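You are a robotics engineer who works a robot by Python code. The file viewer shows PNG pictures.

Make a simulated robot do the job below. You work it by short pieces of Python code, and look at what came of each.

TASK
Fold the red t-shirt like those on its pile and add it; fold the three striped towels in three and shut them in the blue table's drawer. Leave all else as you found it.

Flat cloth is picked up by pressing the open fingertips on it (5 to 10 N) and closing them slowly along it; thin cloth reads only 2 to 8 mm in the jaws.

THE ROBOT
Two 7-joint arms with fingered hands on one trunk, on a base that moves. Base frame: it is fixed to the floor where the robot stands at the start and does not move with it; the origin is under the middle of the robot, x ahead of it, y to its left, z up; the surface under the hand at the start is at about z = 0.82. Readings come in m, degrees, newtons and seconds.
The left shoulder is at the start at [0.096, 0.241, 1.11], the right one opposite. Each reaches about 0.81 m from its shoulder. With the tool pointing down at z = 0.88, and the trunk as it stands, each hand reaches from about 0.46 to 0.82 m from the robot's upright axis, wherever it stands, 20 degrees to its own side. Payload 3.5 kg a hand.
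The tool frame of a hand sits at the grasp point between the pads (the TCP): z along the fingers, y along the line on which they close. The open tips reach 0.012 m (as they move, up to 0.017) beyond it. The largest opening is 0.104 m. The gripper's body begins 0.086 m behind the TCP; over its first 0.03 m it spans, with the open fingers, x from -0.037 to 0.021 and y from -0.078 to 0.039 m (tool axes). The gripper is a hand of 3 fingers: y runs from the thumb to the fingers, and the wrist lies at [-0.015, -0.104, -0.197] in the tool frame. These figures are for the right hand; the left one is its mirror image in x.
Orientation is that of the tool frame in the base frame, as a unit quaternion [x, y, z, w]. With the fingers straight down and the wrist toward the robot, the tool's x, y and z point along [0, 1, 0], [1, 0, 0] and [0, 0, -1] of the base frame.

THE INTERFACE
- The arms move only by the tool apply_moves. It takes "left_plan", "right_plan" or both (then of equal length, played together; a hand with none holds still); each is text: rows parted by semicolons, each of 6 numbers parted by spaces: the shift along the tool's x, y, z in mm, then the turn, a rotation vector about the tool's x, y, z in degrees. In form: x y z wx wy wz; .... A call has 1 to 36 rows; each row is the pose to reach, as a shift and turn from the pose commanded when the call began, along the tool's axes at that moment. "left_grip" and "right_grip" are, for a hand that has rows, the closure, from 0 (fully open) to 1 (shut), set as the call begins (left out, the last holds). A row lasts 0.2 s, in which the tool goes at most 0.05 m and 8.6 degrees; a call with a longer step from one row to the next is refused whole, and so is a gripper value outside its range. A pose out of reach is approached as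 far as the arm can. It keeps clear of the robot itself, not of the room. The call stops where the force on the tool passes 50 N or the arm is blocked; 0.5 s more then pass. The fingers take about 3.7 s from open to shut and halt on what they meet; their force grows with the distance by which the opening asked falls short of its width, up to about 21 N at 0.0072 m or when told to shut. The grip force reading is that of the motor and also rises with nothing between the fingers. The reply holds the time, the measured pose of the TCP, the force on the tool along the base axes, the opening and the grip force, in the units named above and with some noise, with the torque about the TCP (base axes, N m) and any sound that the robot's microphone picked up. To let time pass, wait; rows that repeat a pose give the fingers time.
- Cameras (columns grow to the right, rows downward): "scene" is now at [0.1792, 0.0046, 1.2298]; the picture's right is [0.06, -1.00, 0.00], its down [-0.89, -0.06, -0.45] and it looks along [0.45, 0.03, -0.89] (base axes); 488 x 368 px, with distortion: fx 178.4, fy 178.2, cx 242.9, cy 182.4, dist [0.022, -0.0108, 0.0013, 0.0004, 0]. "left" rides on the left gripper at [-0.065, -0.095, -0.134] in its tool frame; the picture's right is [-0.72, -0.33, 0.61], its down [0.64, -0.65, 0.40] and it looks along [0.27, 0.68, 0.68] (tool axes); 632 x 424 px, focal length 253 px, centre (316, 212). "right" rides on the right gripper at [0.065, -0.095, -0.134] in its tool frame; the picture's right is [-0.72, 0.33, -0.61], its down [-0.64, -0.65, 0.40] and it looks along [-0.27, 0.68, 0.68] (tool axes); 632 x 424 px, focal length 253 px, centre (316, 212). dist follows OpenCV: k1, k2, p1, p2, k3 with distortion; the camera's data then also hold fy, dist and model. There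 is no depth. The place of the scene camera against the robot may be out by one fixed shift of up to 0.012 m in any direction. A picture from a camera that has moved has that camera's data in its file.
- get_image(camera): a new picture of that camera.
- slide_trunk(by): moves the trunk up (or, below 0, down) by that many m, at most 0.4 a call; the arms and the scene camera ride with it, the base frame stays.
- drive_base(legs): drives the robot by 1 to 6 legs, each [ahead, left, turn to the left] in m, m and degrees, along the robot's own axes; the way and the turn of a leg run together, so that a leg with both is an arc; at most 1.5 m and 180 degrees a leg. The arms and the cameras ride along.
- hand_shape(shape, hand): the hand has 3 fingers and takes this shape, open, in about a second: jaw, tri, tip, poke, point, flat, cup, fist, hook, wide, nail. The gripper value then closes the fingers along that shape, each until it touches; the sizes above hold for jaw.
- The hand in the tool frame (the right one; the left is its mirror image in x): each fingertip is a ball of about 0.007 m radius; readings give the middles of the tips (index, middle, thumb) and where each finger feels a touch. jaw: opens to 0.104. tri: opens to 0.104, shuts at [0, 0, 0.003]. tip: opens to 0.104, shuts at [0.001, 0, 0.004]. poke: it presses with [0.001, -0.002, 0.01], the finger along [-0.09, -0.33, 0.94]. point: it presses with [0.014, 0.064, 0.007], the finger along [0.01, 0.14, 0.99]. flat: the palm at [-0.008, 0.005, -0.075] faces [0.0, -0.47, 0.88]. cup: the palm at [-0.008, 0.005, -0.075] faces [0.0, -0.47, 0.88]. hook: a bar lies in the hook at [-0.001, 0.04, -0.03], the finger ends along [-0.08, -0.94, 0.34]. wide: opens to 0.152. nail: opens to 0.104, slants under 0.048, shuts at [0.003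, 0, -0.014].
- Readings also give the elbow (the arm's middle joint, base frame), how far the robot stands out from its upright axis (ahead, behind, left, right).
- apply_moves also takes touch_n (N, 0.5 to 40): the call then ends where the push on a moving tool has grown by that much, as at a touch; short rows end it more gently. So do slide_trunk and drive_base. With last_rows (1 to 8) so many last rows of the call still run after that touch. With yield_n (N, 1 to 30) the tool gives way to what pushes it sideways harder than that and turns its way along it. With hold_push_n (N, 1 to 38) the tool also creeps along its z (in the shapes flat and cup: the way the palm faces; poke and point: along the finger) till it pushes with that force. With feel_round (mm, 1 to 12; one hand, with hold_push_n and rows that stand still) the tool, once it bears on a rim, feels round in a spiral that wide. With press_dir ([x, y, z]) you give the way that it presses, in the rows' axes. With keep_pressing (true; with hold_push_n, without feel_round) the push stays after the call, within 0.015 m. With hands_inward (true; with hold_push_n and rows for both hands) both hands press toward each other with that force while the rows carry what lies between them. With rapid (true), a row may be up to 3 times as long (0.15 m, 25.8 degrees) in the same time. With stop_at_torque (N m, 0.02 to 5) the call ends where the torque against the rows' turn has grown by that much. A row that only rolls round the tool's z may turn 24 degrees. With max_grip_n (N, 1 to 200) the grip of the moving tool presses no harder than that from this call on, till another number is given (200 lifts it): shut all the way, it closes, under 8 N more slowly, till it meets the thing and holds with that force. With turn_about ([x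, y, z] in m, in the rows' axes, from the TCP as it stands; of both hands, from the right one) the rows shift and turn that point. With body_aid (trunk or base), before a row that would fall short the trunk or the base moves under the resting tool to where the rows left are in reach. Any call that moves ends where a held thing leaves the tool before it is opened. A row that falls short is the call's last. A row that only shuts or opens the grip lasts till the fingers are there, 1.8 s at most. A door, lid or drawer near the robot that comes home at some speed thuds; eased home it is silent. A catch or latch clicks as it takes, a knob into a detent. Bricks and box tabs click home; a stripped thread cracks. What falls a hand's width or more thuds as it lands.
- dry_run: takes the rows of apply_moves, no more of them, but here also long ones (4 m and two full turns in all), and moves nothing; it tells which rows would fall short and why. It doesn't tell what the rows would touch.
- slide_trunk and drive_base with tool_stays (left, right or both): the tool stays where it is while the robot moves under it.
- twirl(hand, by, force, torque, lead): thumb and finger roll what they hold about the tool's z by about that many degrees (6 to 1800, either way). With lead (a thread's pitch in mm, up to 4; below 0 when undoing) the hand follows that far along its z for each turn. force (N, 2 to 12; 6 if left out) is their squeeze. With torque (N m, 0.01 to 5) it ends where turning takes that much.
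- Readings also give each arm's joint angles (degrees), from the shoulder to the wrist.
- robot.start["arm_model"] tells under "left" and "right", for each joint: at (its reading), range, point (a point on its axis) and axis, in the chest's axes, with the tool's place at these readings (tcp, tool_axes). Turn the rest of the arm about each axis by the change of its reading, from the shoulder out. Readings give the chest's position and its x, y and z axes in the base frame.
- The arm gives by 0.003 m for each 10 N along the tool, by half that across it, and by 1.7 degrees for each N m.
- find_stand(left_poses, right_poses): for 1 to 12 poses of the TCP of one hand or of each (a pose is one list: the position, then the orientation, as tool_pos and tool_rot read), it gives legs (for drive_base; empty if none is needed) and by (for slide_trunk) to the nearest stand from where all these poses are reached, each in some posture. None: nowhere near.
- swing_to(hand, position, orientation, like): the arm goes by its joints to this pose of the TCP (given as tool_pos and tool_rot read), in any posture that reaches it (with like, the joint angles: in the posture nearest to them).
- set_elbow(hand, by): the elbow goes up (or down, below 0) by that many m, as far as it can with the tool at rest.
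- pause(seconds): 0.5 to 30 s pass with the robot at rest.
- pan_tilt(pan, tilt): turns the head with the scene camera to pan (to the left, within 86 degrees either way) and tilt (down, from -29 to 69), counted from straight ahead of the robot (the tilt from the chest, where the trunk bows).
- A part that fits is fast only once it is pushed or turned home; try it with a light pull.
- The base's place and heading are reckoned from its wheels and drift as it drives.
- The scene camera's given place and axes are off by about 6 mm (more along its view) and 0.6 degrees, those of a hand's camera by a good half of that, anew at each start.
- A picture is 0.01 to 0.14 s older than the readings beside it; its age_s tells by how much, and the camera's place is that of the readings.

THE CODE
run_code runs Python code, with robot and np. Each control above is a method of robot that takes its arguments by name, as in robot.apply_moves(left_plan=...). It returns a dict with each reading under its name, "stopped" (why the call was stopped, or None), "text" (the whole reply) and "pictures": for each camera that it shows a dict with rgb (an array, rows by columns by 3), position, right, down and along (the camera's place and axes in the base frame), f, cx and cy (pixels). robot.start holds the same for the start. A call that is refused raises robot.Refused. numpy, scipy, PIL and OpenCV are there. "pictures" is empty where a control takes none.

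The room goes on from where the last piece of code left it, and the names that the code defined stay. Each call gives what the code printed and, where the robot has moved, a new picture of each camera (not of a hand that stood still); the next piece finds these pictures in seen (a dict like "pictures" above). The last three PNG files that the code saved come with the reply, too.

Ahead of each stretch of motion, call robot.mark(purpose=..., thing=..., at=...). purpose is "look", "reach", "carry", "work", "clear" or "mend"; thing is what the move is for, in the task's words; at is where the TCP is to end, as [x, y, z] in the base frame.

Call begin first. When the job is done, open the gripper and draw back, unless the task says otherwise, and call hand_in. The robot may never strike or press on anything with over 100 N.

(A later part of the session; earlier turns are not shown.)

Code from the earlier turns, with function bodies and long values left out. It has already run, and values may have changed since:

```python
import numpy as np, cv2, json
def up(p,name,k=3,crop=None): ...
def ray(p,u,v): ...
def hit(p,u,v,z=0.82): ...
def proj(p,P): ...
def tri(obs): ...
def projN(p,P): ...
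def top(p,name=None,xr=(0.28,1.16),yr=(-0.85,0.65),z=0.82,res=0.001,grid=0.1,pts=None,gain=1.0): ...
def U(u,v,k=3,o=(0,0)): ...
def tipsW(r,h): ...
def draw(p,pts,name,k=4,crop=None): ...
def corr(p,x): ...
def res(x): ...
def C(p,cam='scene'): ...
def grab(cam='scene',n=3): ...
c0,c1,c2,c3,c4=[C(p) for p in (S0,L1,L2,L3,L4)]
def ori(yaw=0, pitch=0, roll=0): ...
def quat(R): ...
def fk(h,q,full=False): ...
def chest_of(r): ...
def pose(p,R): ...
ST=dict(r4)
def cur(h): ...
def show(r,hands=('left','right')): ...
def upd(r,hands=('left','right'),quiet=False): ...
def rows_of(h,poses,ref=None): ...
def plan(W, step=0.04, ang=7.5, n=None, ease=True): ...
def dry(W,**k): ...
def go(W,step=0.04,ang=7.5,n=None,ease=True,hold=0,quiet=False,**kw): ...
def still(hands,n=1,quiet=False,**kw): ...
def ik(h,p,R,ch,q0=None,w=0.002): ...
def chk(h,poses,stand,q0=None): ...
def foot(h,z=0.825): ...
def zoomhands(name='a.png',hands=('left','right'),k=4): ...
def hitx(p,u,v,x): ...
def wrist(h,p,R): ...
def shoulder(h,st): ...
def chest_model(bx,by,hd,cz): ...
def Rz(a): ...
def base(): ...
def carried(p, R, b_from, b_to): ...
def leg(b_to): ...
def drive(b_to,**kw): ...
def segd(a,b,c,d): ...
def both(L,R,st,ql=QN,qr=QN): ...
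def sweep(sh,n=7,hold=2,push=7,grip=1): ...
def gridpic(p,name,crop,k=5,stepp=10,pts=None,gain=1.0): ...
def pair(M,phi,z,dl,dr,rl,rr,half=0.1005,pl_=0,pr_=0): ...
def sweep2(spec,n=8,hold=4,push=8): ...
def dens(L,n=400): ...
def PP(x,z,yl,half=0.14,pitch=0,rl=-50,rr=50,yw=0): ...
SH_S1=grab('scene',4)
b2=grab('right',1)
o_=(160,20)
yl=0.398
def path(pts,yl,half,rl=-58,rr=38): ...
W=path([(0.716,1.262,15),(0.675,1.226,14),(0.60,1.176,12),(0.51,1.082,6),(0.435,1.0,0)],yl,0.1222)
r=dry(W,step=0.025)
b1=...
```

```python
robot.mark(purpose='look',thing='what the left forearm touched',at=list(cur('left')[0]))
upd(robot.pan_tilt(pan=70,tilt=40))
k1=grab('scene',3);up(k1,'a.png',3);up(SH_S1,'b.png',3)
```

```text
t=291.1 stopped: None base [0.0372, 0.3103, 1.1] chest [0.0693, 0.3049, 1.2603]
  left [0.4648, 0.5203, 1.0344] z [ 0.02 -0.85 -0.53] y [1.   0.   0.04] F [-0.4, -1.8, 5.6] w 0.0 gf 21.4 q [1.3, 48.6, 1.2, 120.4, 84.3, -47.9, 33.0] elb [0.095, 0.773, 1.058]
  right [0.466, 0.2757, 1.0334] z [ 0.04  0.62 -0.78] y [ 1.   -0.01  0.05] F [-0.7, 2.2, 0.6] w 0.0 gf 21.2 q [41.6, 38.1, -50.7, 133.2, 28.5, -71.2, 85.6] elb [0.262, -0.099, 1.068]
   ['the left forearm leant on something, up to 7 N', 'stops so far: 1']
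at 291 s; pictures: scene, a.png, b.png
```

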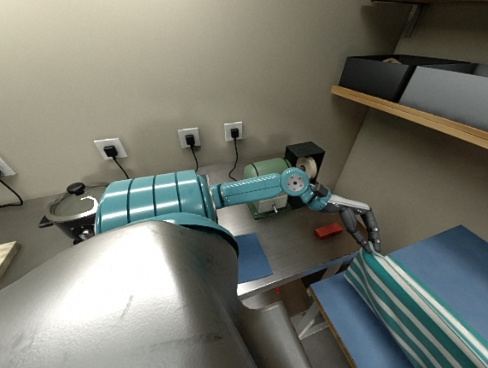

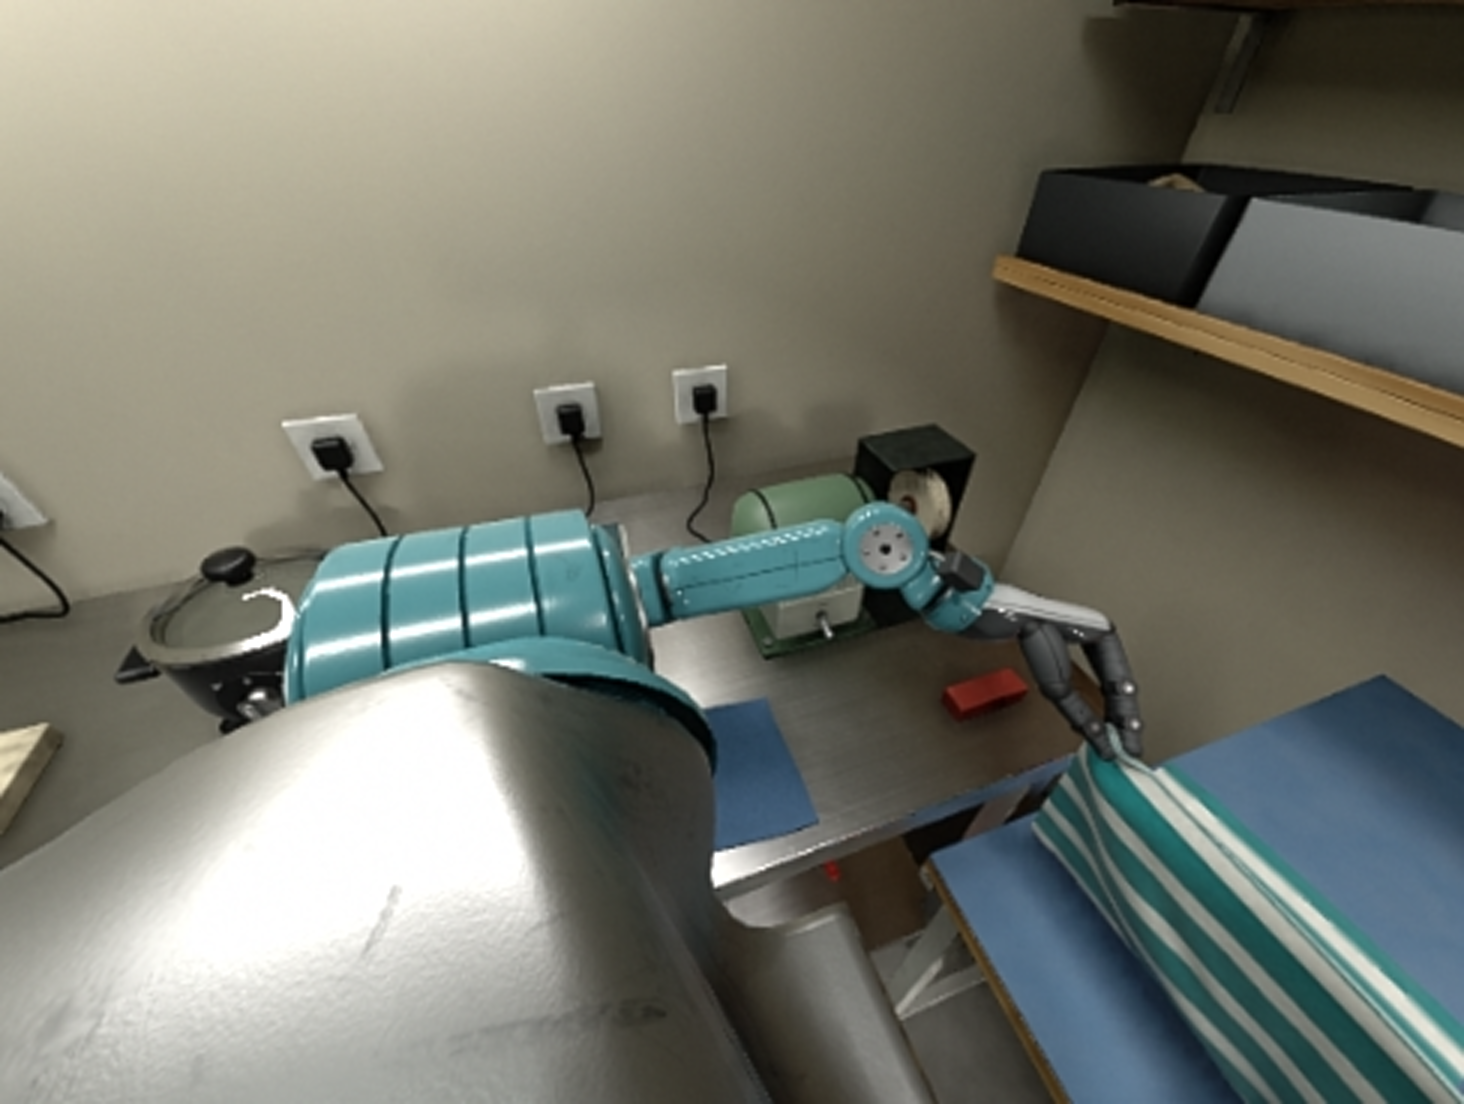

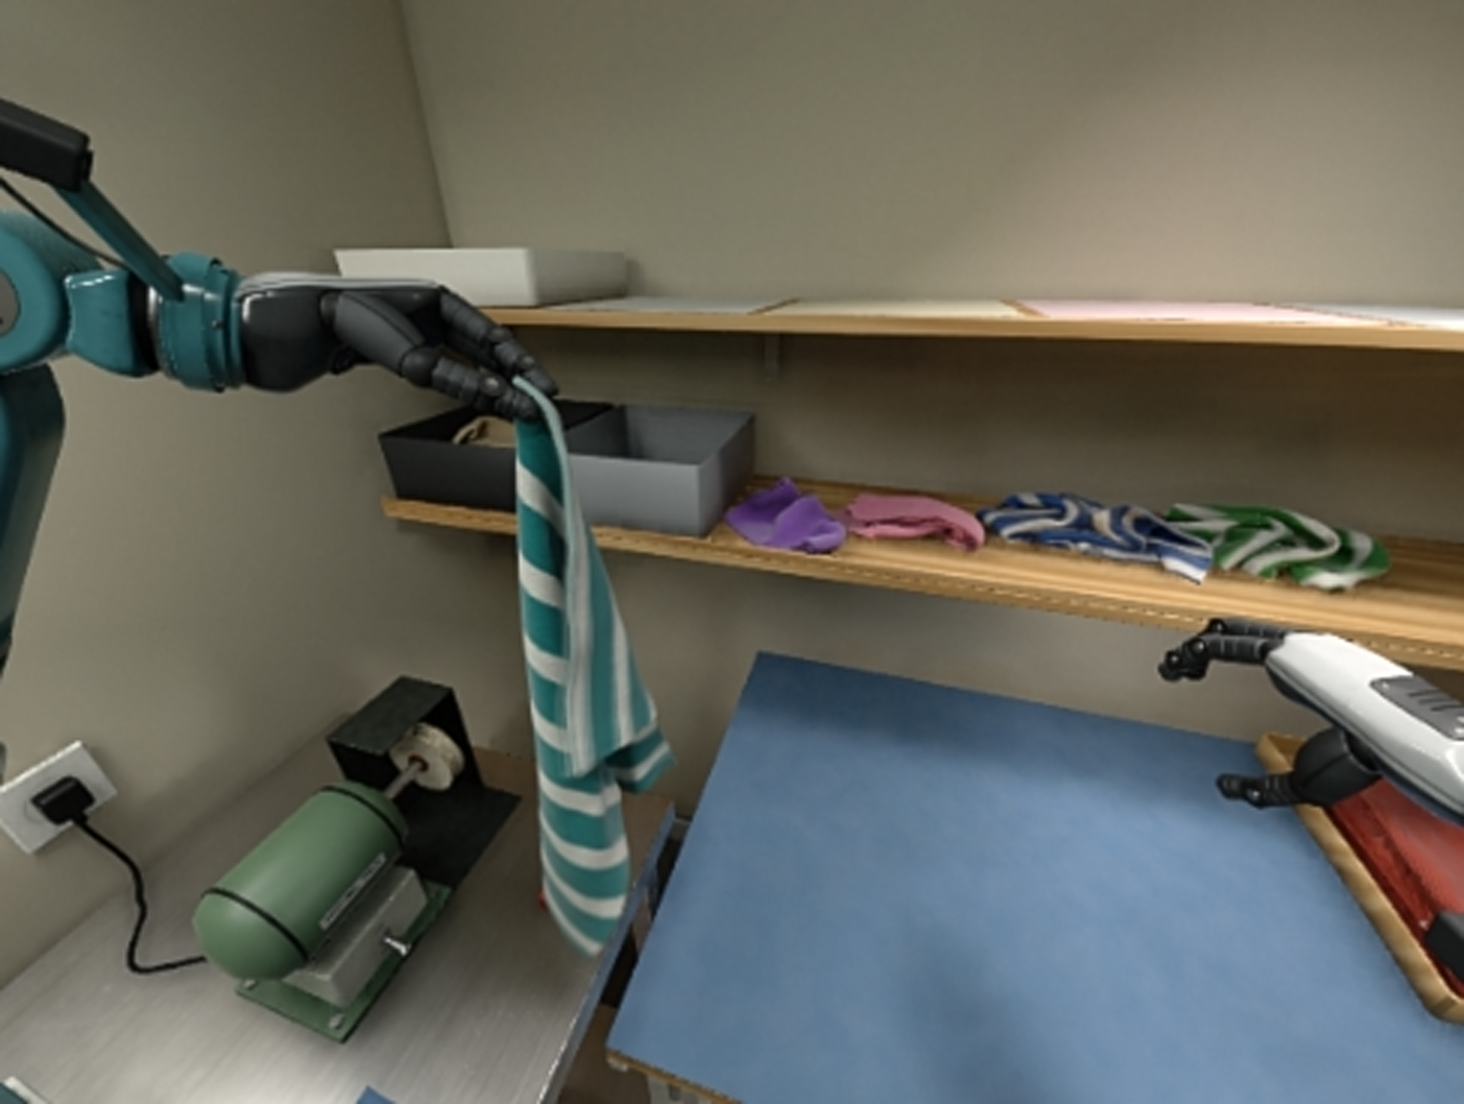

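```python
def T3(*obs):
    X,e=tri([(p,*U(u,v,3)) for p,u,v in obs]);return np.round(X,3),np.round(np.abs(e).max(),1)
print('steel corner',T3((c3,857,612),(SH_S1,672,802)))
print('motor base corner',T3((c3,568,604),(SH_S1,343,1042),(k1,766,657)))
print('cloth far-left corner',T3((c3,563,626),(SH_S1,368,1088),(k1,768,700)))
print('cloth near corner',T3((c3,592,688),(k1,818,822)))
print('hood corner',T3((c3,722,435),(SH_S1,452,687),(k1,975,453)))
print('socket',T3((c3,404,447),(k1,568,417)))
zs=T3((c3,563,626),(SH_S1,368,1088),(k1,768,700))[0][2]
for nm,(u,v) in [('cleaner FL',(312,652)),('cleaner FR',(466,617)),('bowl',(185,797))]: print(nm,np.round(hit(c3,*U(u,v,3),zs),3))
yy=hit(c3,*U(466,617,3),zs)[1]
for u,v in [(278,566),(451,537),(445,505),(297,520)]:
    o,d=ray(c3,*U(u,v,3));print(np.round(o+d*(yy-o[1])/d[1],3))
ch=(np.array(ST['chest position']),np.array(ST['chest axes']).T)
print(np.round(fk('left',ST['left_joint angles'],True)[2]@ch[1].T+ch[0],3))
```

```text
steel corner (array([0.635, 0.565, 0.894]), np.float64(0.7))
motor base corner (array([0.295, 0.775, 0.903]), np.float64(0.8))
cloth far-left corner (array([0.275, 0.721, 0.904]), np.float64(1.0))
cloth near corner (array([0.272, 0.588, 0.899]), np.float64(0.2))
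hood corner (array([0.576, 0.835, 1.093]), np.float64(0.7))
socket (array([0.139, 1.155, 1.062]), np.float64(0.6))
cleaner FL [0.002 0.82  0.904]
cleaner FR [0.17  0.81  0.904]
bowl [-0.07   0.621  0.904]
[0.005 0.81  1.024]
[0.175 0.81  1.02 ]
[0.177 0.81  1.062]
[0.035 0.81  1.072]
[[0.086 0.479 1.259]
 [0.084 0.546 1.259]
 [0.079 0.614 1.199]
 [0.095 0.773 1.058]
 [0.187 0.761 1.067]
 [0.356 0.695 1.122]
 [0.39  0.658 1.1  ]]
at 291 s; pictures: none, as the robot has not moved
```

```python
W=path([(0.53,1.115,6),(0.61,1.20,12),(0.715,1.30,15)],0.398,0.1222)
robot.mark(purpose='mend',thing='teal striped towel (lift it again, away from the steel table)',at=list(W['right'][-1][0]))
r=dry(W,step=0.03)
if 'every row is in reach' in r['text']:
    r=go(W,step=0.03)
    if not r['stopped']:
        drive([0.03,0.175,0])
k2=grab('scene',3);up(k2,'a.png',3)
```

```text
14 rows; every row is in reach
left fingertips at the last pose, as now bent (base frame): [[0.718, 0.513, 1.306], [0.723, 0.523, 1.291], [0.71, 0.519, 1.296]]
right fingertips at the last pose, as now bent (base frame): [[0.721, 0.286, 1.302], [0.722, 0.27, 1.291], [0.709, 0.28, 1.295]]
t=294.4 stopped: None base [0.0372, 0.3103, 1.1] chest [0.0691, 0.3057, 1.26]
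  left [0.7151, 0.5201, 1.3012] z [ 0.13 -0.85 -0.52] y [ 0.97 -0.01  0.26] F [-1.0, -1.9, 5.3] w 0.0 gf 20.4 q [80.8, 26.9, -21.4, 56.1, 82.4, -66.2, 19.5] elb [0.353, 0.68, 1.217]
  right [0.7147, 0.2774, 1.3003] z [ 0.2   0.62 -0.76] y [0.97 0.   0.26] F [-0.3, 2.7, 0.3] w 0.0 gf 21.0 q [89.0, 14.6, -41.5, 68.0, 53.7, -66.9, 48.6] elb [0.393, 0.014, 1.248]
   ["left joints allow a turn about the tool's z of: [30.0, -70.0]", "right joints allow a turn about the tool's z of: [60.0, -60.0]", 'the left forearm leant on something, up to 7 N', 'stops so far: 1']
t=296.6 stopped: None base [0.0305, 0.1688, 0.3] chest [0.0617, 0.1686, 1.2601]
  left [0.7113, 0.3725, 1.3004] z [ 0.12 -0.85 -0.51] y [ 0.96 -0.02  0.26] F [-0.4, -1.5, 5.7] w 0.0 gf 20.9 q [80.6, 27.0, -21.3, 56.4, 82.4, -66.1, 19.7] elb [0.352, 0.538, 1.2161]
  right [0.7074, 0.1293, 1.2994] z [ 0.21  0.61 -0.76] y [ 0.97 -0.01  0.26] F [-0.2, 2.1, 1.1] w 0.0 gf 21.3 q [88.9, 14.6, -41.6, 67.9, 53.7, -66.8, 48.5] elb [0.38, -0.128, 1.248]
   ['stops so far: 1']
at 298 s; pictures: scene, right, left, a.png
```

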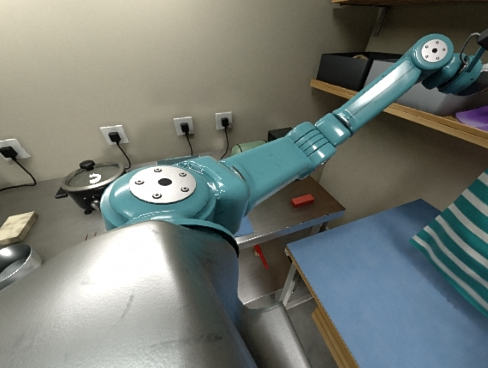

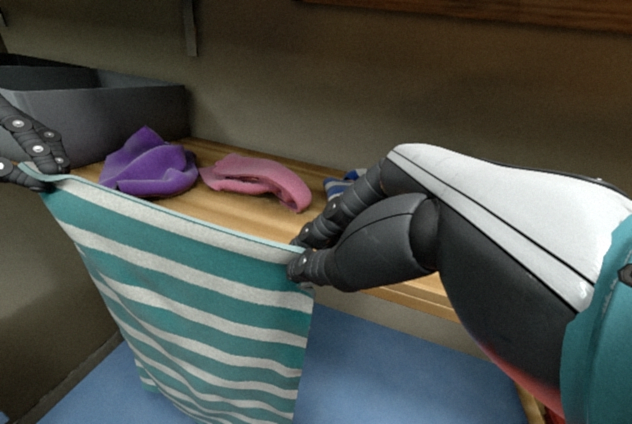

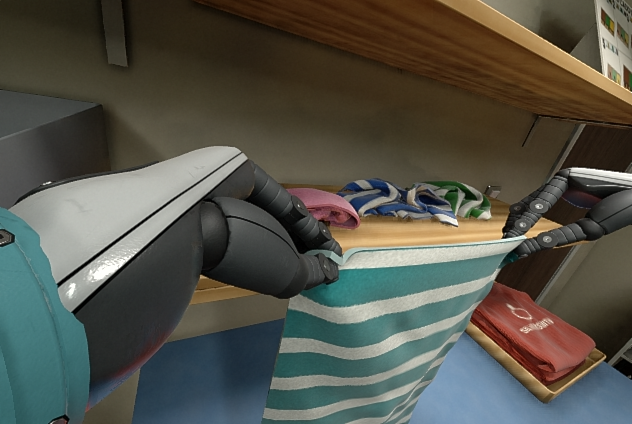

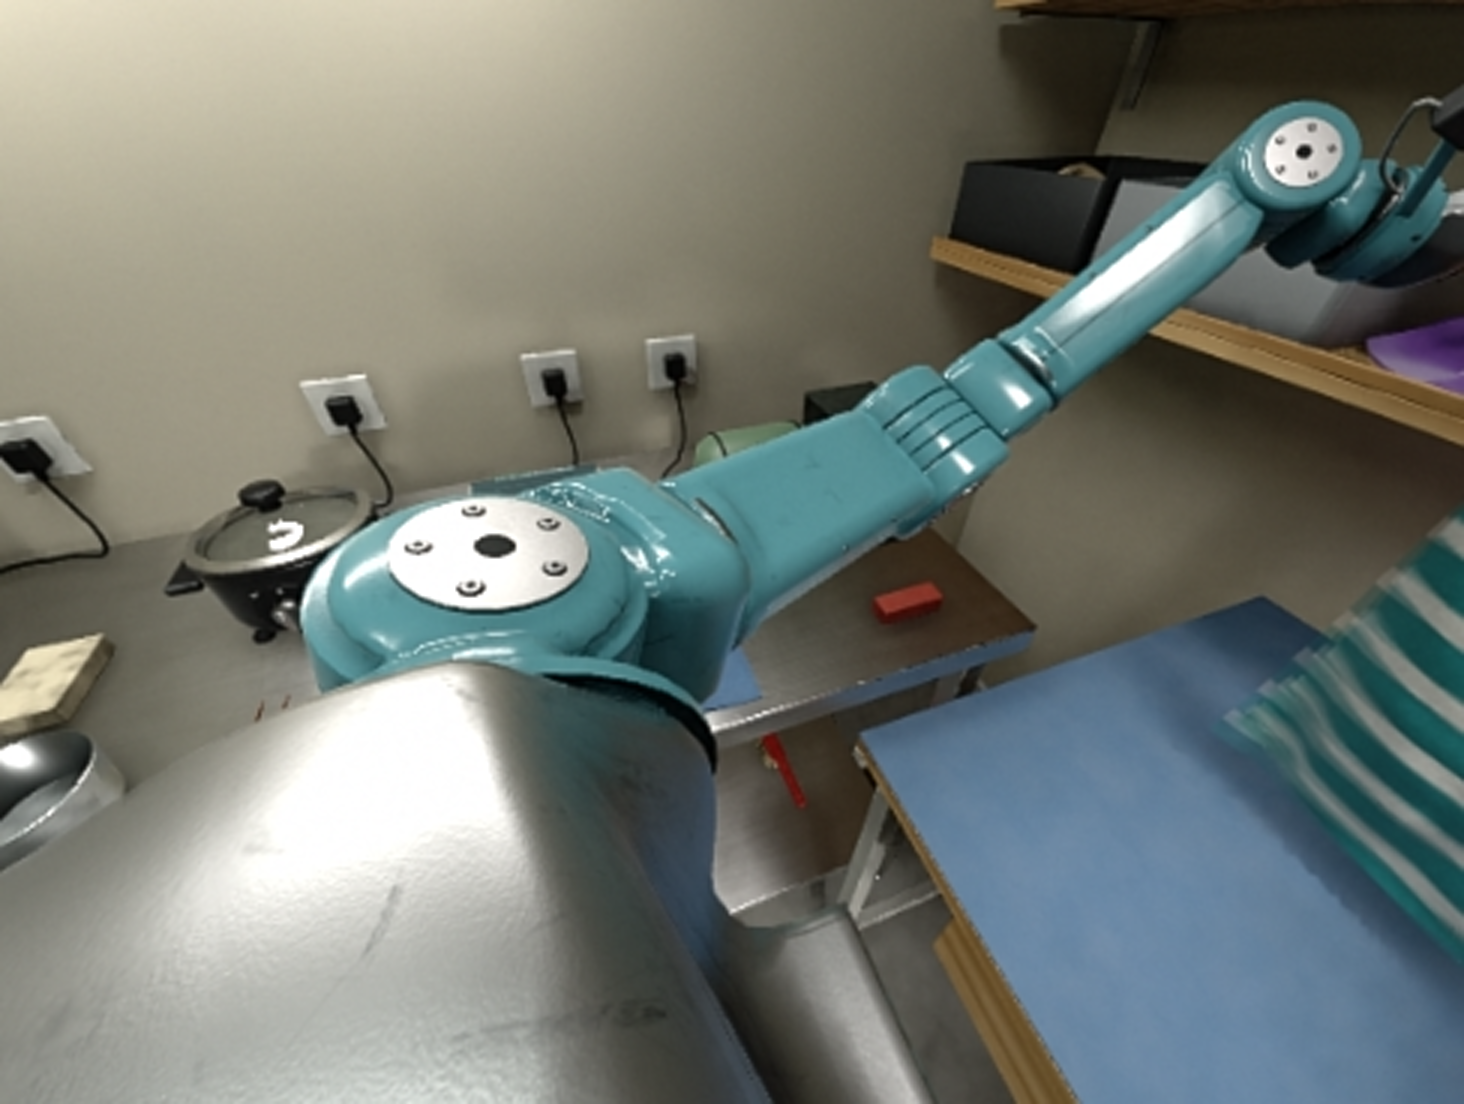

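```python
upd(robot.pan_tilt(pan=8,tilt=50),quiet=True)
yl=0.268
def path(pts,yl,half,rl=-58,rr=38,dz=0.0):
    W={'left':[],'right':[]}
    for q in pts:
        x,z,pt=q[:3];a,b=(q[3],q[4]) if len(q)>3 else (rl,rr)
        L,R=PP(x,z,yl,half=half,pitch=pt,rl=a,rr=b);L[0][2]-=dz;R[0][2]+=dz;W['left'].append(L);W['right'].append(R)
    return W
W=path([(0.712,1.258,15),(0.675,1.226,14),(0.60,1.176,12),(0.51,1.082,6),(0.45,1.012,0,-52,38)],yl,0.1215,dz=0.004)
robot.mark(purpose='work',thing='teal striped towel (lay it down and fold the first third)',at=list(W['right'][-1][0]))
r=dry(W,step=0.025)
if 'every row is in reach' in r['text']:
    go(W,step=0.025)
    b1=grab('scene',3);top(b1,'t.png',xr=(0.3,0.9),yr=(0.0,0.6),res=0.0006,gain=1.2,grid=0.05,z=0.824)
```

```text
18 rows; every row is in reach
left fingertips at the last pose, as now bent (base frame): [[0.455, 0.382, 1.01], [0.454, 0.393, 0.997], [0.444, 0.389, 1.004]]
right fingertips at the last pose, as now bent (base frame): [[0.456, 0.156, 1.017], [0.453, 0.139, 1.006], [0.443, 0.15, 1.014]]
t=306.5 stopped: None base [0.0305, 0.1686, 0.3] chest [0.0616, 0.1686, 1.2606]
  left [0.4496, 0.3896, 1.0084] z [ 0.   -0.79 -0.62] y [1. 0. 0.] F [-0.1, -2.0, 5.6] w 0.0 gf 20.9 q [-2.1, 51.2, 1.4, 121.9, 79.0, -48.3, 35.6] elb [0.085, 0.645, 1.068]
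  right [0.4498, 0.1468, 1.0165] z [ 0.    0.61 -0.79] y [ 1. -0.  0.] F [0.4, 3.0, 0.7] w 0.0 gf 20.8 q [39.9, 34.9, -51.3, 131.3, 28.3, -72.2, 83.9] elb [0.246, -0.225, 1.056]
   ["left joints allow a turn about the tool's z of: [190.0, -140.0]", "right joints allow a turn about the tool's z of: [90.0, -50.0]", 'stops so far: 1']
at 307 s; pictures: scene, right, left, t.png
```

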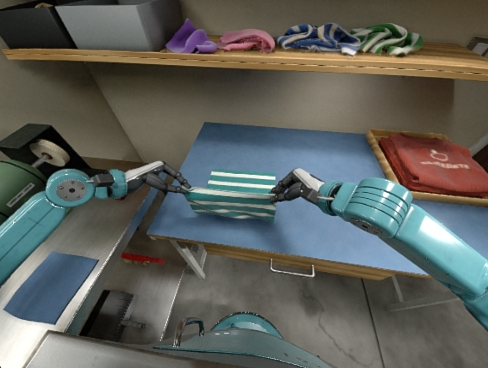

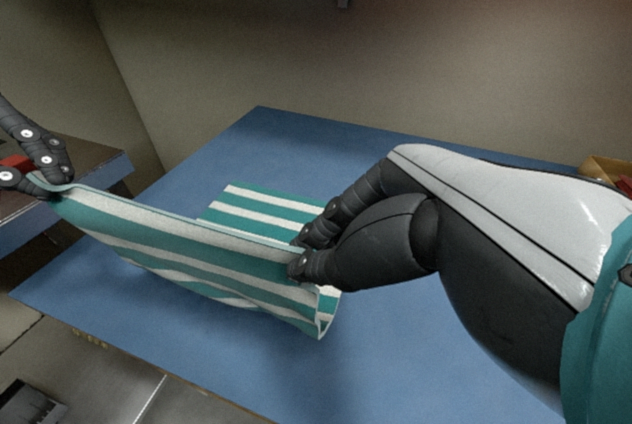

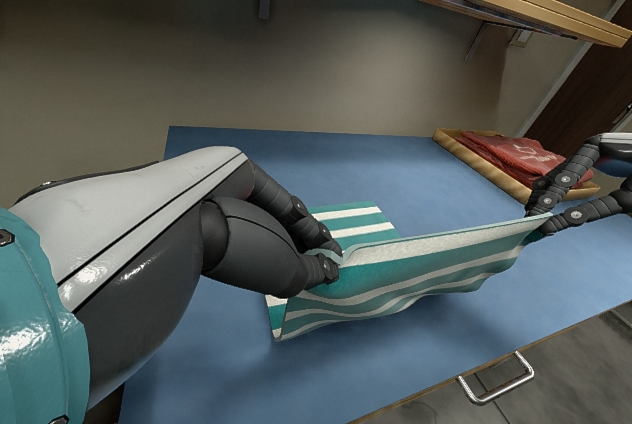

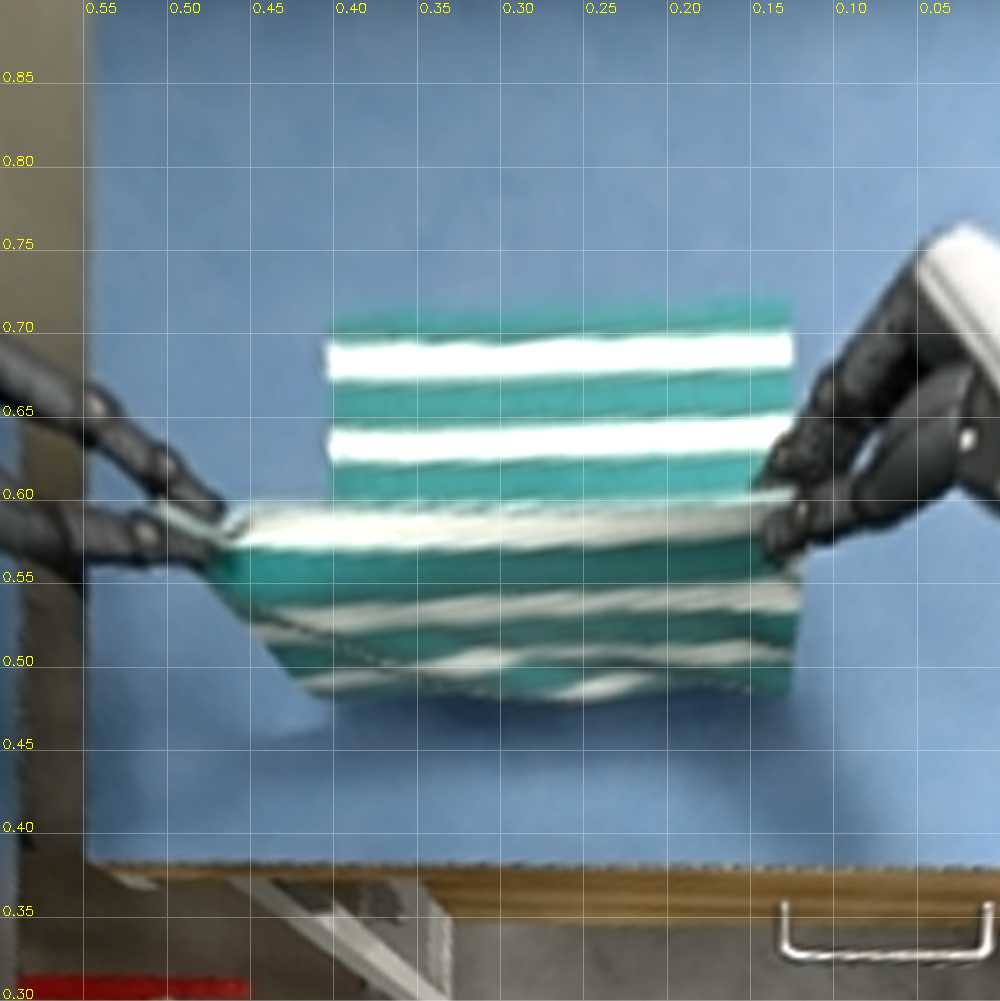

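```python
yl=0.267
W=path([(0.434,0.975,-4,-48,36),(0.44,0.94,-10,-45,36),(0.475,0.90,-18,-43,36),(0.515,0.872,-25,-42,36),(0.541,0.857,-28,-42,36)],yl,0.1218)
for i,(l,r_) in enumerate(zip(W['left'],W['right'])):
    l[0][0]-=0.004*(i+1)/5;r_[0][0]+=0.004*(i+1)/5;l[0][2]-=0.003*(4-i)/4;r_[0][2]+=0.003*(4-i)/4
robot.mark(purpose='work',thing='teal striped towel (fold the first third)',at=list(W['right'][-1][0]))
r=dry(W,step=0.018)
if 'every row is in reach' in r['text']:
    go(W,step=0.018)
    b1=grab('scene',3);top(b1,'t.png',xr=(0.3,0.9),yr=(0.0,0.6),res=0.0006,gain=1.1,grid=0.05,z=0.828)
```

```text
13 rows; every row is in reach
left fingertips at the last pose, as now bent (base frame): [[0.541, 0.38, 0.855], [0.536, 0.394, 0.845], [0.529, 0.388, 0.856]]
right fingertips at the last pose, as now bent (base frame): [[0.55, 0.154, 0.854], [0.543, 0.138, 0.846], [0.537, 0.148, 0.858]]
t=310.1 stopped: None base [0.0305, 0.1686, 0.3] chest [0.0615, 0.1687, 1.2603]
  left [0.5357, 0.3874, 0.857] z [-0.35 -0.67 -0.65] y [ 0.88 -0.   -0.47] F [-1.2, -1.9, 4.6] w 0.0 gf 21.1 q [35.2, 33.5, -26.9, 72.3, 71.6, -70.0, 28.5] elb [0.232, 0.565, 1.048]
  right [0.5447, 0.1459, 0.8571] z [-0.38  0.59 -0.71] y [ 0.88  0.   -0.47] F [0.2, 2.2, -0.3] w 0.0 gf 20.3 q [49.0, 18.9, -54.6, 72.7, 58.8, -61.7, 56.1] elb [0.298, -0.146, 1.059]
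   ["left joints allow a turn about the tool's z of: [50.0, -80.0]", "right joints allow a turn about the tool's z of: [70.0, -70.0]", 'stops so far: 1']
at 310 s; pictures: scene, right, left, t.png
```

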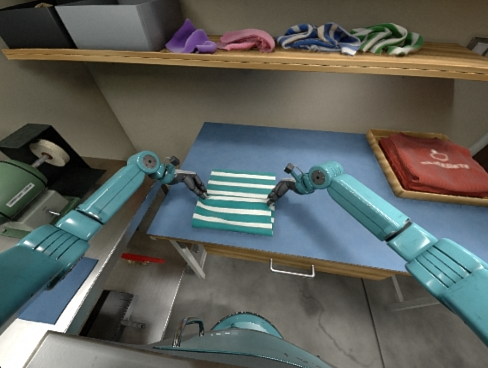

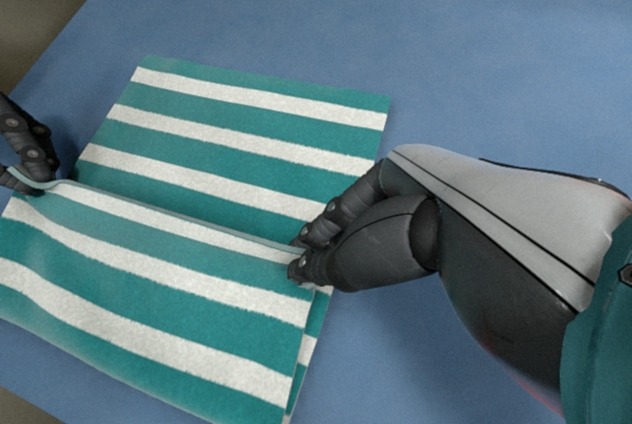

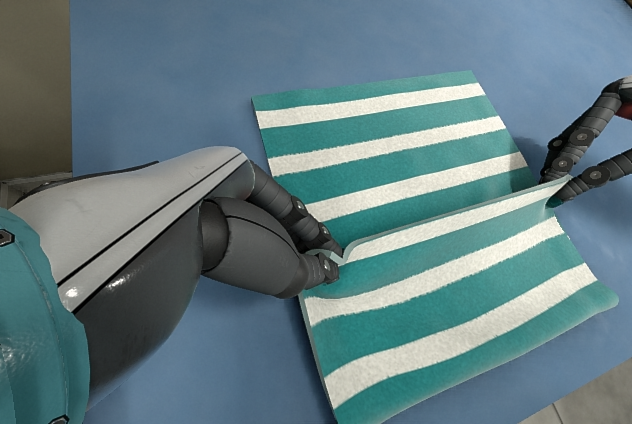

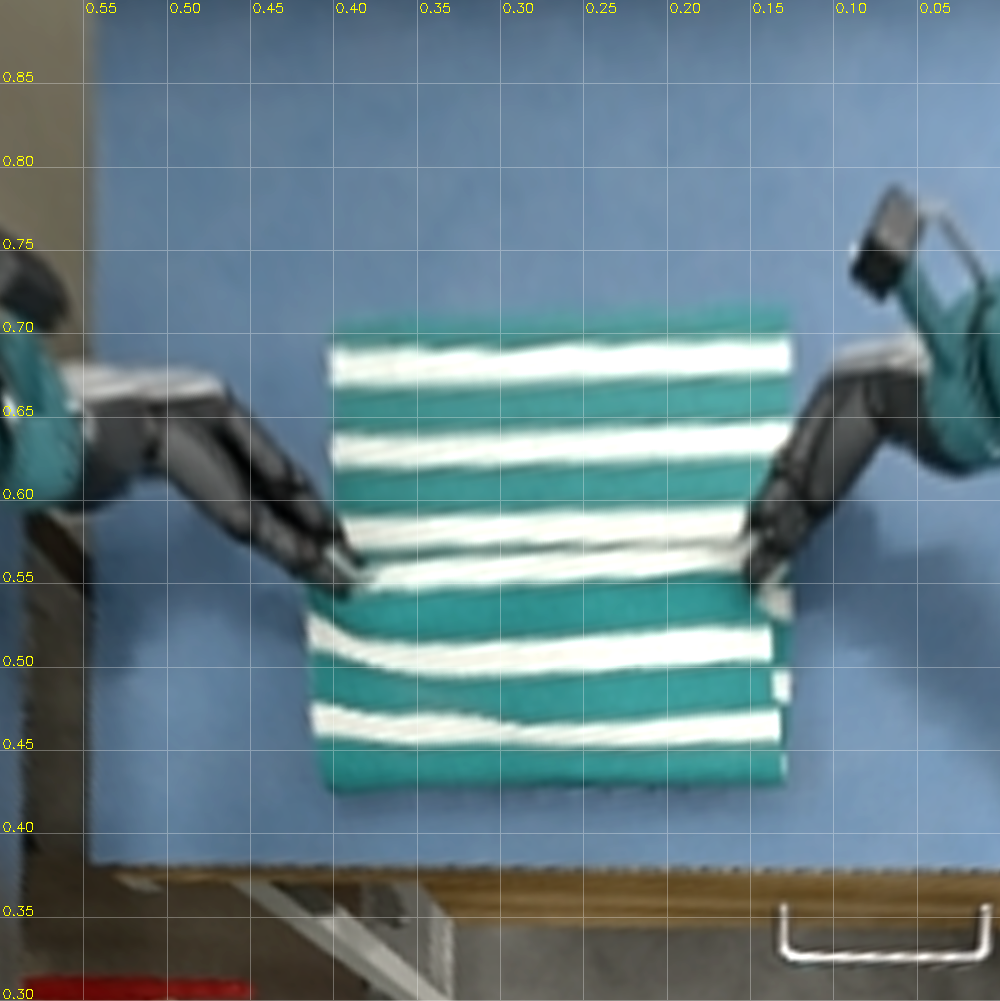

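```python
(pl,Rl),(pr,Rr)=cur('left'),cur('right')
d=np.array([-0.005,-0.009,0])
go({'left':[(pl+d,Rl)],'right':[(pr+d,Rr)]},n=2,quiet=True)
robot.mark(purpose='clear',thing='teal striped towel',at=list(pr+d))
still(['left','right'],1,left_grip=0.8,right_grip=0.8,quiet=True)
gl=np.array([0.708-0.015,0.382,0.840]);gr=np.array([0.716-0.015,0.147,0.840])
robot.mark(purpose='reach',thing="teal towel's far corners",at=list(gr))
W={'left':[(pl+d+[0.022,0.022,0.008],Rl),(np.array([0.62,0.405,0.885]),ori(0,-14,-22)),(gl+[-0.008,0,0.025],ori(0,-2,-3)),(gl,ori(0,0,0))],
   'right':[(pr+d+[0.022,-0.022,0.008],Rr),(np.array([0.63,0.12,0.885]),ori(0,-14,18)),(gr+[-0.008,0,0.025],ori(0,-2,3)),(gr,ori(0,0,0))]}
r=dry(W,step=0.025)
if 'every row is in reach' in r['text']:
    go({h:W[h][:1] for h in W},n=2,quiet=True)
    go({h:W[h][1:] for h in W},step=0.025,left_grip=0.6,right_grip=0.6)
    b1=grab('scene',3);top(b1,'t.png',xr=(0.3,0.9),yr=(0.0,0.6),res=0.0006,gain=1.1,grid=0.05,z=0.828);zoomhands('z.png')
```

```text
10 rows; right hand would fall short: row 9, 10 (row 9: the arm is stretched; short by 0.01 m and 2.0 degrees; the last pose is in reach with the trunk moved by -0.1 m; with body_aid the robot looks for a place from which the rows are in reach)
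left fingertips at the last pose, as now bent (base frame): [[0.711, 0.376, 0.836], [0.711, 0.393, 0.836], [0.675, 0.382, 0.837]]
right fingertips at the last pose, as now bent (base frame): [[0.719, 0.153, 0.837], [0.719, 0.136, 0.836], [0.682, 0.147, 0.837]]
at 312 s; pictures: scene, right, left
```

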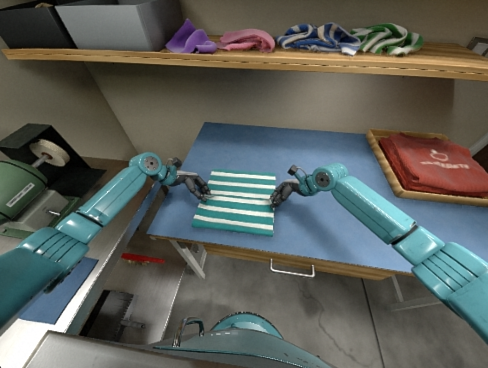

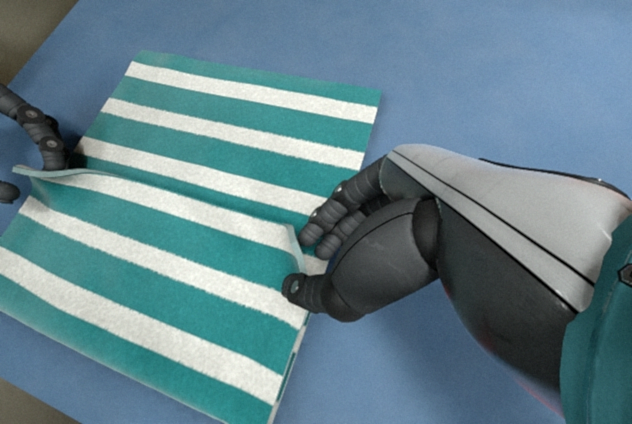

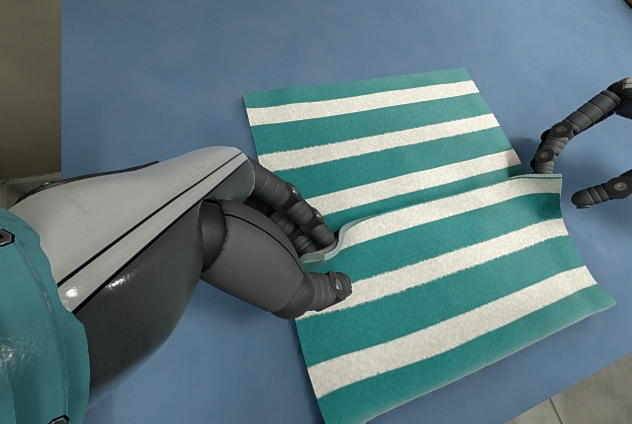

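```python
(pl,Rl),(pr,Rr)=cur('left'),cur('right')
gl=np.array([0.708-0.015,0.382,0.840]);gr=np.array([0.716-0.015,0.149,0.840]);up_=np.array([0,0,0.035])
RgL,RgR=ori(0,0,0),ori(5,0,4)
W={'left':[(pl+[0.022,0.022,0.008],Rl),(np.array([0.62,0.405,0.885]),ori(0,-14,-22)),(gl+up_,RgL)],
   'right':[(pr+[0.022,-0.022,0.008],Rr),(np.array([0.63,0.12,0.885]),ori(3,-14,20)),(gr+up_,RgR)]}
r=dry(W,step=0.025)
if 'every row is in reach' in r['text']:
    go({h:W[h][:1] for h in W},n=2,quiet=True)
    go({h:W[h][1:] for h in W},step=0.025,left_grip=0.6,right_grip=0.6)
    upd(robot.slide_trunk(by=-0.031))
    b1=grab('scene',3);top(b1,'t.png',xr=(0.3,0.9),yr=(0.0,0.6),res=0.0006,gain=1.1,grid=0.05,z=0.828);zoomhands('z.png')
```

```text
10 rows; every row is in reach
left fingertips at the last pose, as now bent (base frame): [[0.711, 0.376, 0.871], [0.711, 0.393, 0.871], [0.675, 0.382, 0.872]]
right fingertips at the last pose, as now bent (base frame): [[0.718, 0.157, 0.872], [0.72, 0.14, 0.87], [0.682, 0.148, 0.872]]
t=315.0 stopped: None base [0.0305, 0.1686, 0.3] chest [0.0616, 0.1685, 1.2599]
  left [0.6937, 0.3824, 0.8755] z [-0.  0. -1.] y [1. 0. 0.] F [0.0, -0.5, 0.5] w 0.0397 gf 0.0 q [57.3, 18.1, -46.4, 54.7, 28.5, -56.1, 27.4] elb [0.324, 0.484, 1.094]
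  right [0.701, 0.1491, 0.8753] z [-0.01  0.07 -1.  ] y [1.   0.08 0.  ] F [0.5, 0.3, 0.2] w 0.0421 gf 0.0 q [71.2, -7.5, -70.7, 23.6, 42.2, -43.0, 36.7] elb [0.356, -0.004, 1.148]
   ["left joints allow a turn about the tool's z of: [40.0, -50.0]", "right joints allow a turn about the tool's z of: [10.0, -10.0]", 'stops so far: 1']
t=316.0 stopped: None base [0.0305, 0.1686, 0.3] chest [0.0691, 0.1685, 1.2292]
  left [0.6934, 0.3822, 0.845] z [-0.  0. -1.] y [1. 0. 0.] F [-0.6, -0.6, 0.6] w 0.0397 gf 0.2 q [51.4, 12.3, -27.8, 58.6, 16.7, -61.3, 18.4] elb [0.317, 0.461, 1.035]
  right [0.7009, 0.1484, 0.8442] z [-0.01  0.07 -1.  ] y [1.   0.08 0.  ] F [0.5, 1.2, -0.8] w 0.0421 gf 0.0 q [63.2, -8.7, -38.9, 33.0, 13.8, -51.0, 29.9] elb [0.35, -0.007, 1.084]
   ['stops so far: 1']
at 316 s; pictures: scene, right, left, t.png, z.png
```

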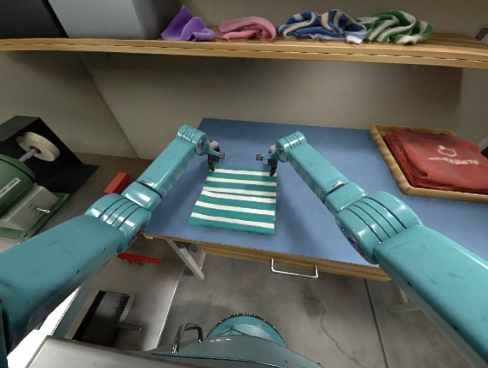

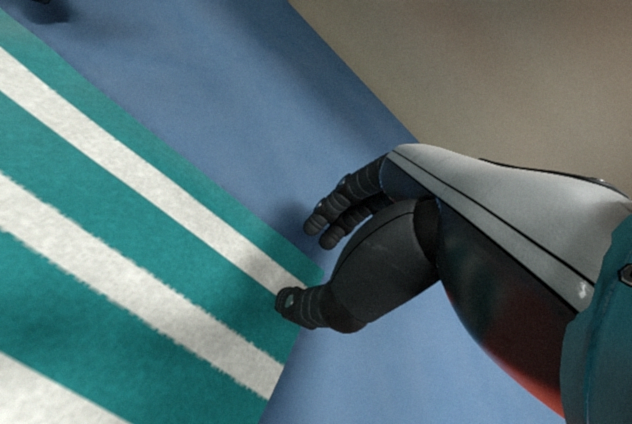

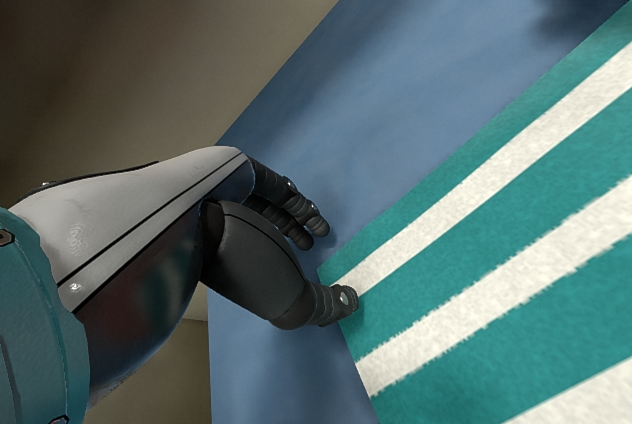

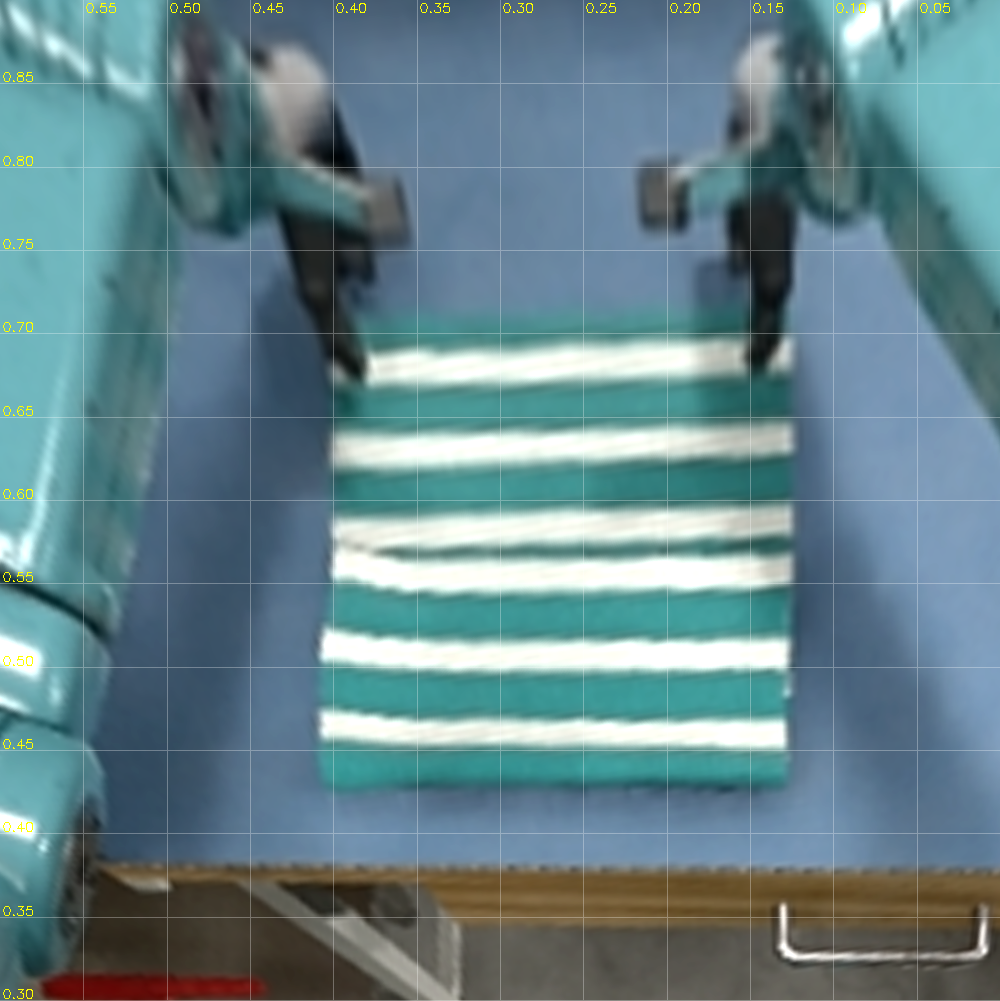

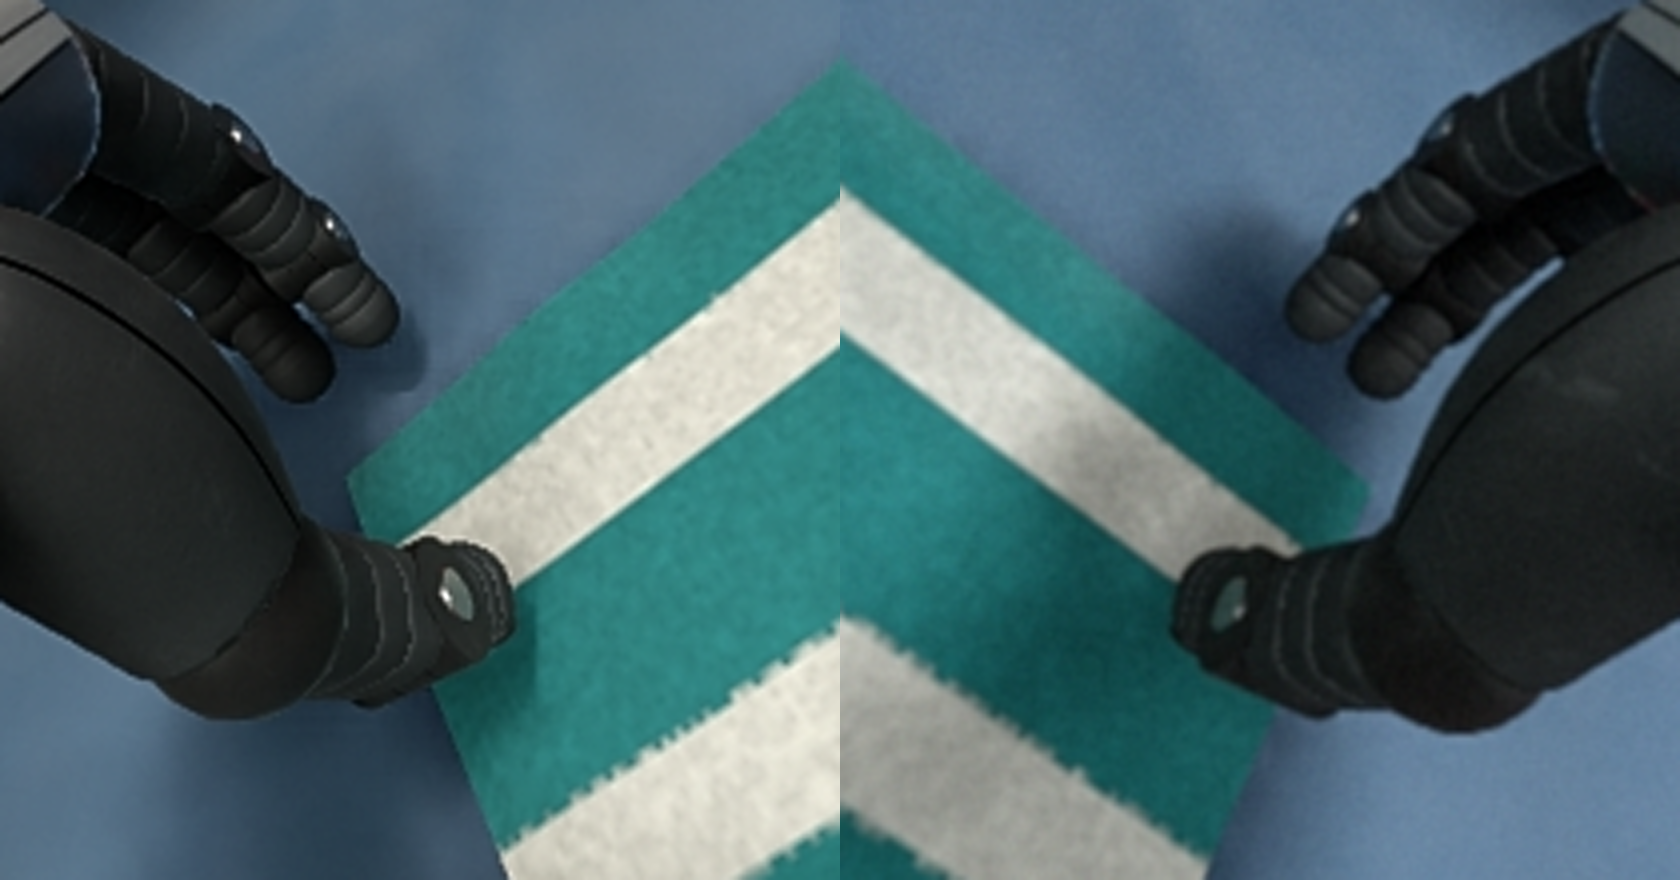

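```python
pl_=grab('left',1);pr_=grab('right',1)
cl=hit(pl_,*U(348,472,4,(230,150)),0.825);cr=hit(pr_,*U(1368-840,487,4,(192,150)),0.825)
print(cl,cr,np.round(tipsW(ST,'left'),3),np.round(tipsW(ST,'right'),3))
(pl,Rl),(pr,Rr)=cur('left'),cur('right')
gl=np.array([cl[0]-0.015,cl[1]-0.021,0.836]);gr=np.array([cr[0]-0.016,cr[1]+0.021,0.836])
if np.linalg.norm(gl-pl)<0.02 and np.linalg.norm(gr-pr)<0.02:
    go({'left':[(gl,Rl)],'right':[(gr,Rr)]},n=2,quiet=True)
    robot.mark(purpose='work',thing="teal towel's far corners (pinch)",at=list(gr))
    still(['left','right'],3,hold_push_n=7)
    sweep({'left':-18,'right':-18},n=7,hold=3,push=7)
    zoomhands('z.png')
```

```text
[0.71   0.4008 0.825 ] [0.7181 0.1275 0.825 ] [[0.721 0.376 0.84 ]
 [0.722 0.393 0.841]
 [0.665 0.382 0.841]] [[0.728 0.157 0.842]
 [0.73  0.14  0.839]
 [0.672 0.146 0.841]]
t=318.1 stopped: None base [0.0305, 0.1686, 0.3] chest [0.0683, 0.1685, 1.2293]
  left [0.6951, 0.3793, 0.8329] z [-0.  0. -1.] y [1. 0. 0.] F [-0.7, 0.1, 5.9] w 0.0402 gf 0.2 q [51.7, 11.2, -28.2, 55.1, 16.4, -58.5, 18.1] elb [0.319, 0.456, 1.036]
  right [0.7025, 0.1493, 0.8341] z [-0.01  0.07 -1.  ] y [1.   0.08 0.  ] F [0.8, -0.1, 7.0] w 0.0418 gf 0.0 q [65.0, -10.7, -38.7, 25.8, 14.5, -46.4, 28.8] elb [0.352, 0.003, 1.094]
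   ['left_mean force: [-0.75, 0.05, 3.93]', 'right_mean force: [0.29, 0.47, 3.92]', "left joints allow a turn about the tool's z of: [40.0, -50.0]", "right joints allow a turn about the tool's z of: [10.0, -20.0]", 'stops so far: 1']
t=320.6 stopped: None base [0.0304, 0.1687, 0.3] chest [0.068, 0.1685, 1.2292]
  left [0.6777, 0.3787, 0.8334] z [ 0.01 -0.   -1.  ] y [1.   0.   0.01] F [1.4, -1.1, 6.1] w 0.0 gf 21.6 q [47.6, 13.3, -27.9, 63.4, 15.7, -61.5, 20.0] elb [0.303, 0.466, 1.021]
  right [0.6849, 0.1488, 0.8337] z [-0.    0.07 -1.  ] y [1.   0.08 0.  ] F [0.1, -0.5, 9.0] w 0.0005 gf 21.4 q [58.2, -6.2, -39.8, 41.9, 11.9, -53.8, 32.1] elb [0.338, -0.02, 1.061]
   ['left_mean force: [1.34, -0.71, 6.67]', 'right_mean force: [3.2, 0.07, 6.98]', "left joints allow a turn about the tool's z of: [50.0, -60.0]", "right joints allow a turn about the tool's z of: [30.0, -30.0]", 'stops so far: 1']
[[[-0.0071, 0.0051, 0.0049], [0.0103, 0.0055, 0.0048], [0.0001, -0.0098, 0.0036]], [[0.0056, 0.004, 0.0038], [-0.0117, 0.0025, 0.0042], [-0.001, -0.013, 0.0031]]]
at 321 s; pictures: scene, right, left, z.png
```

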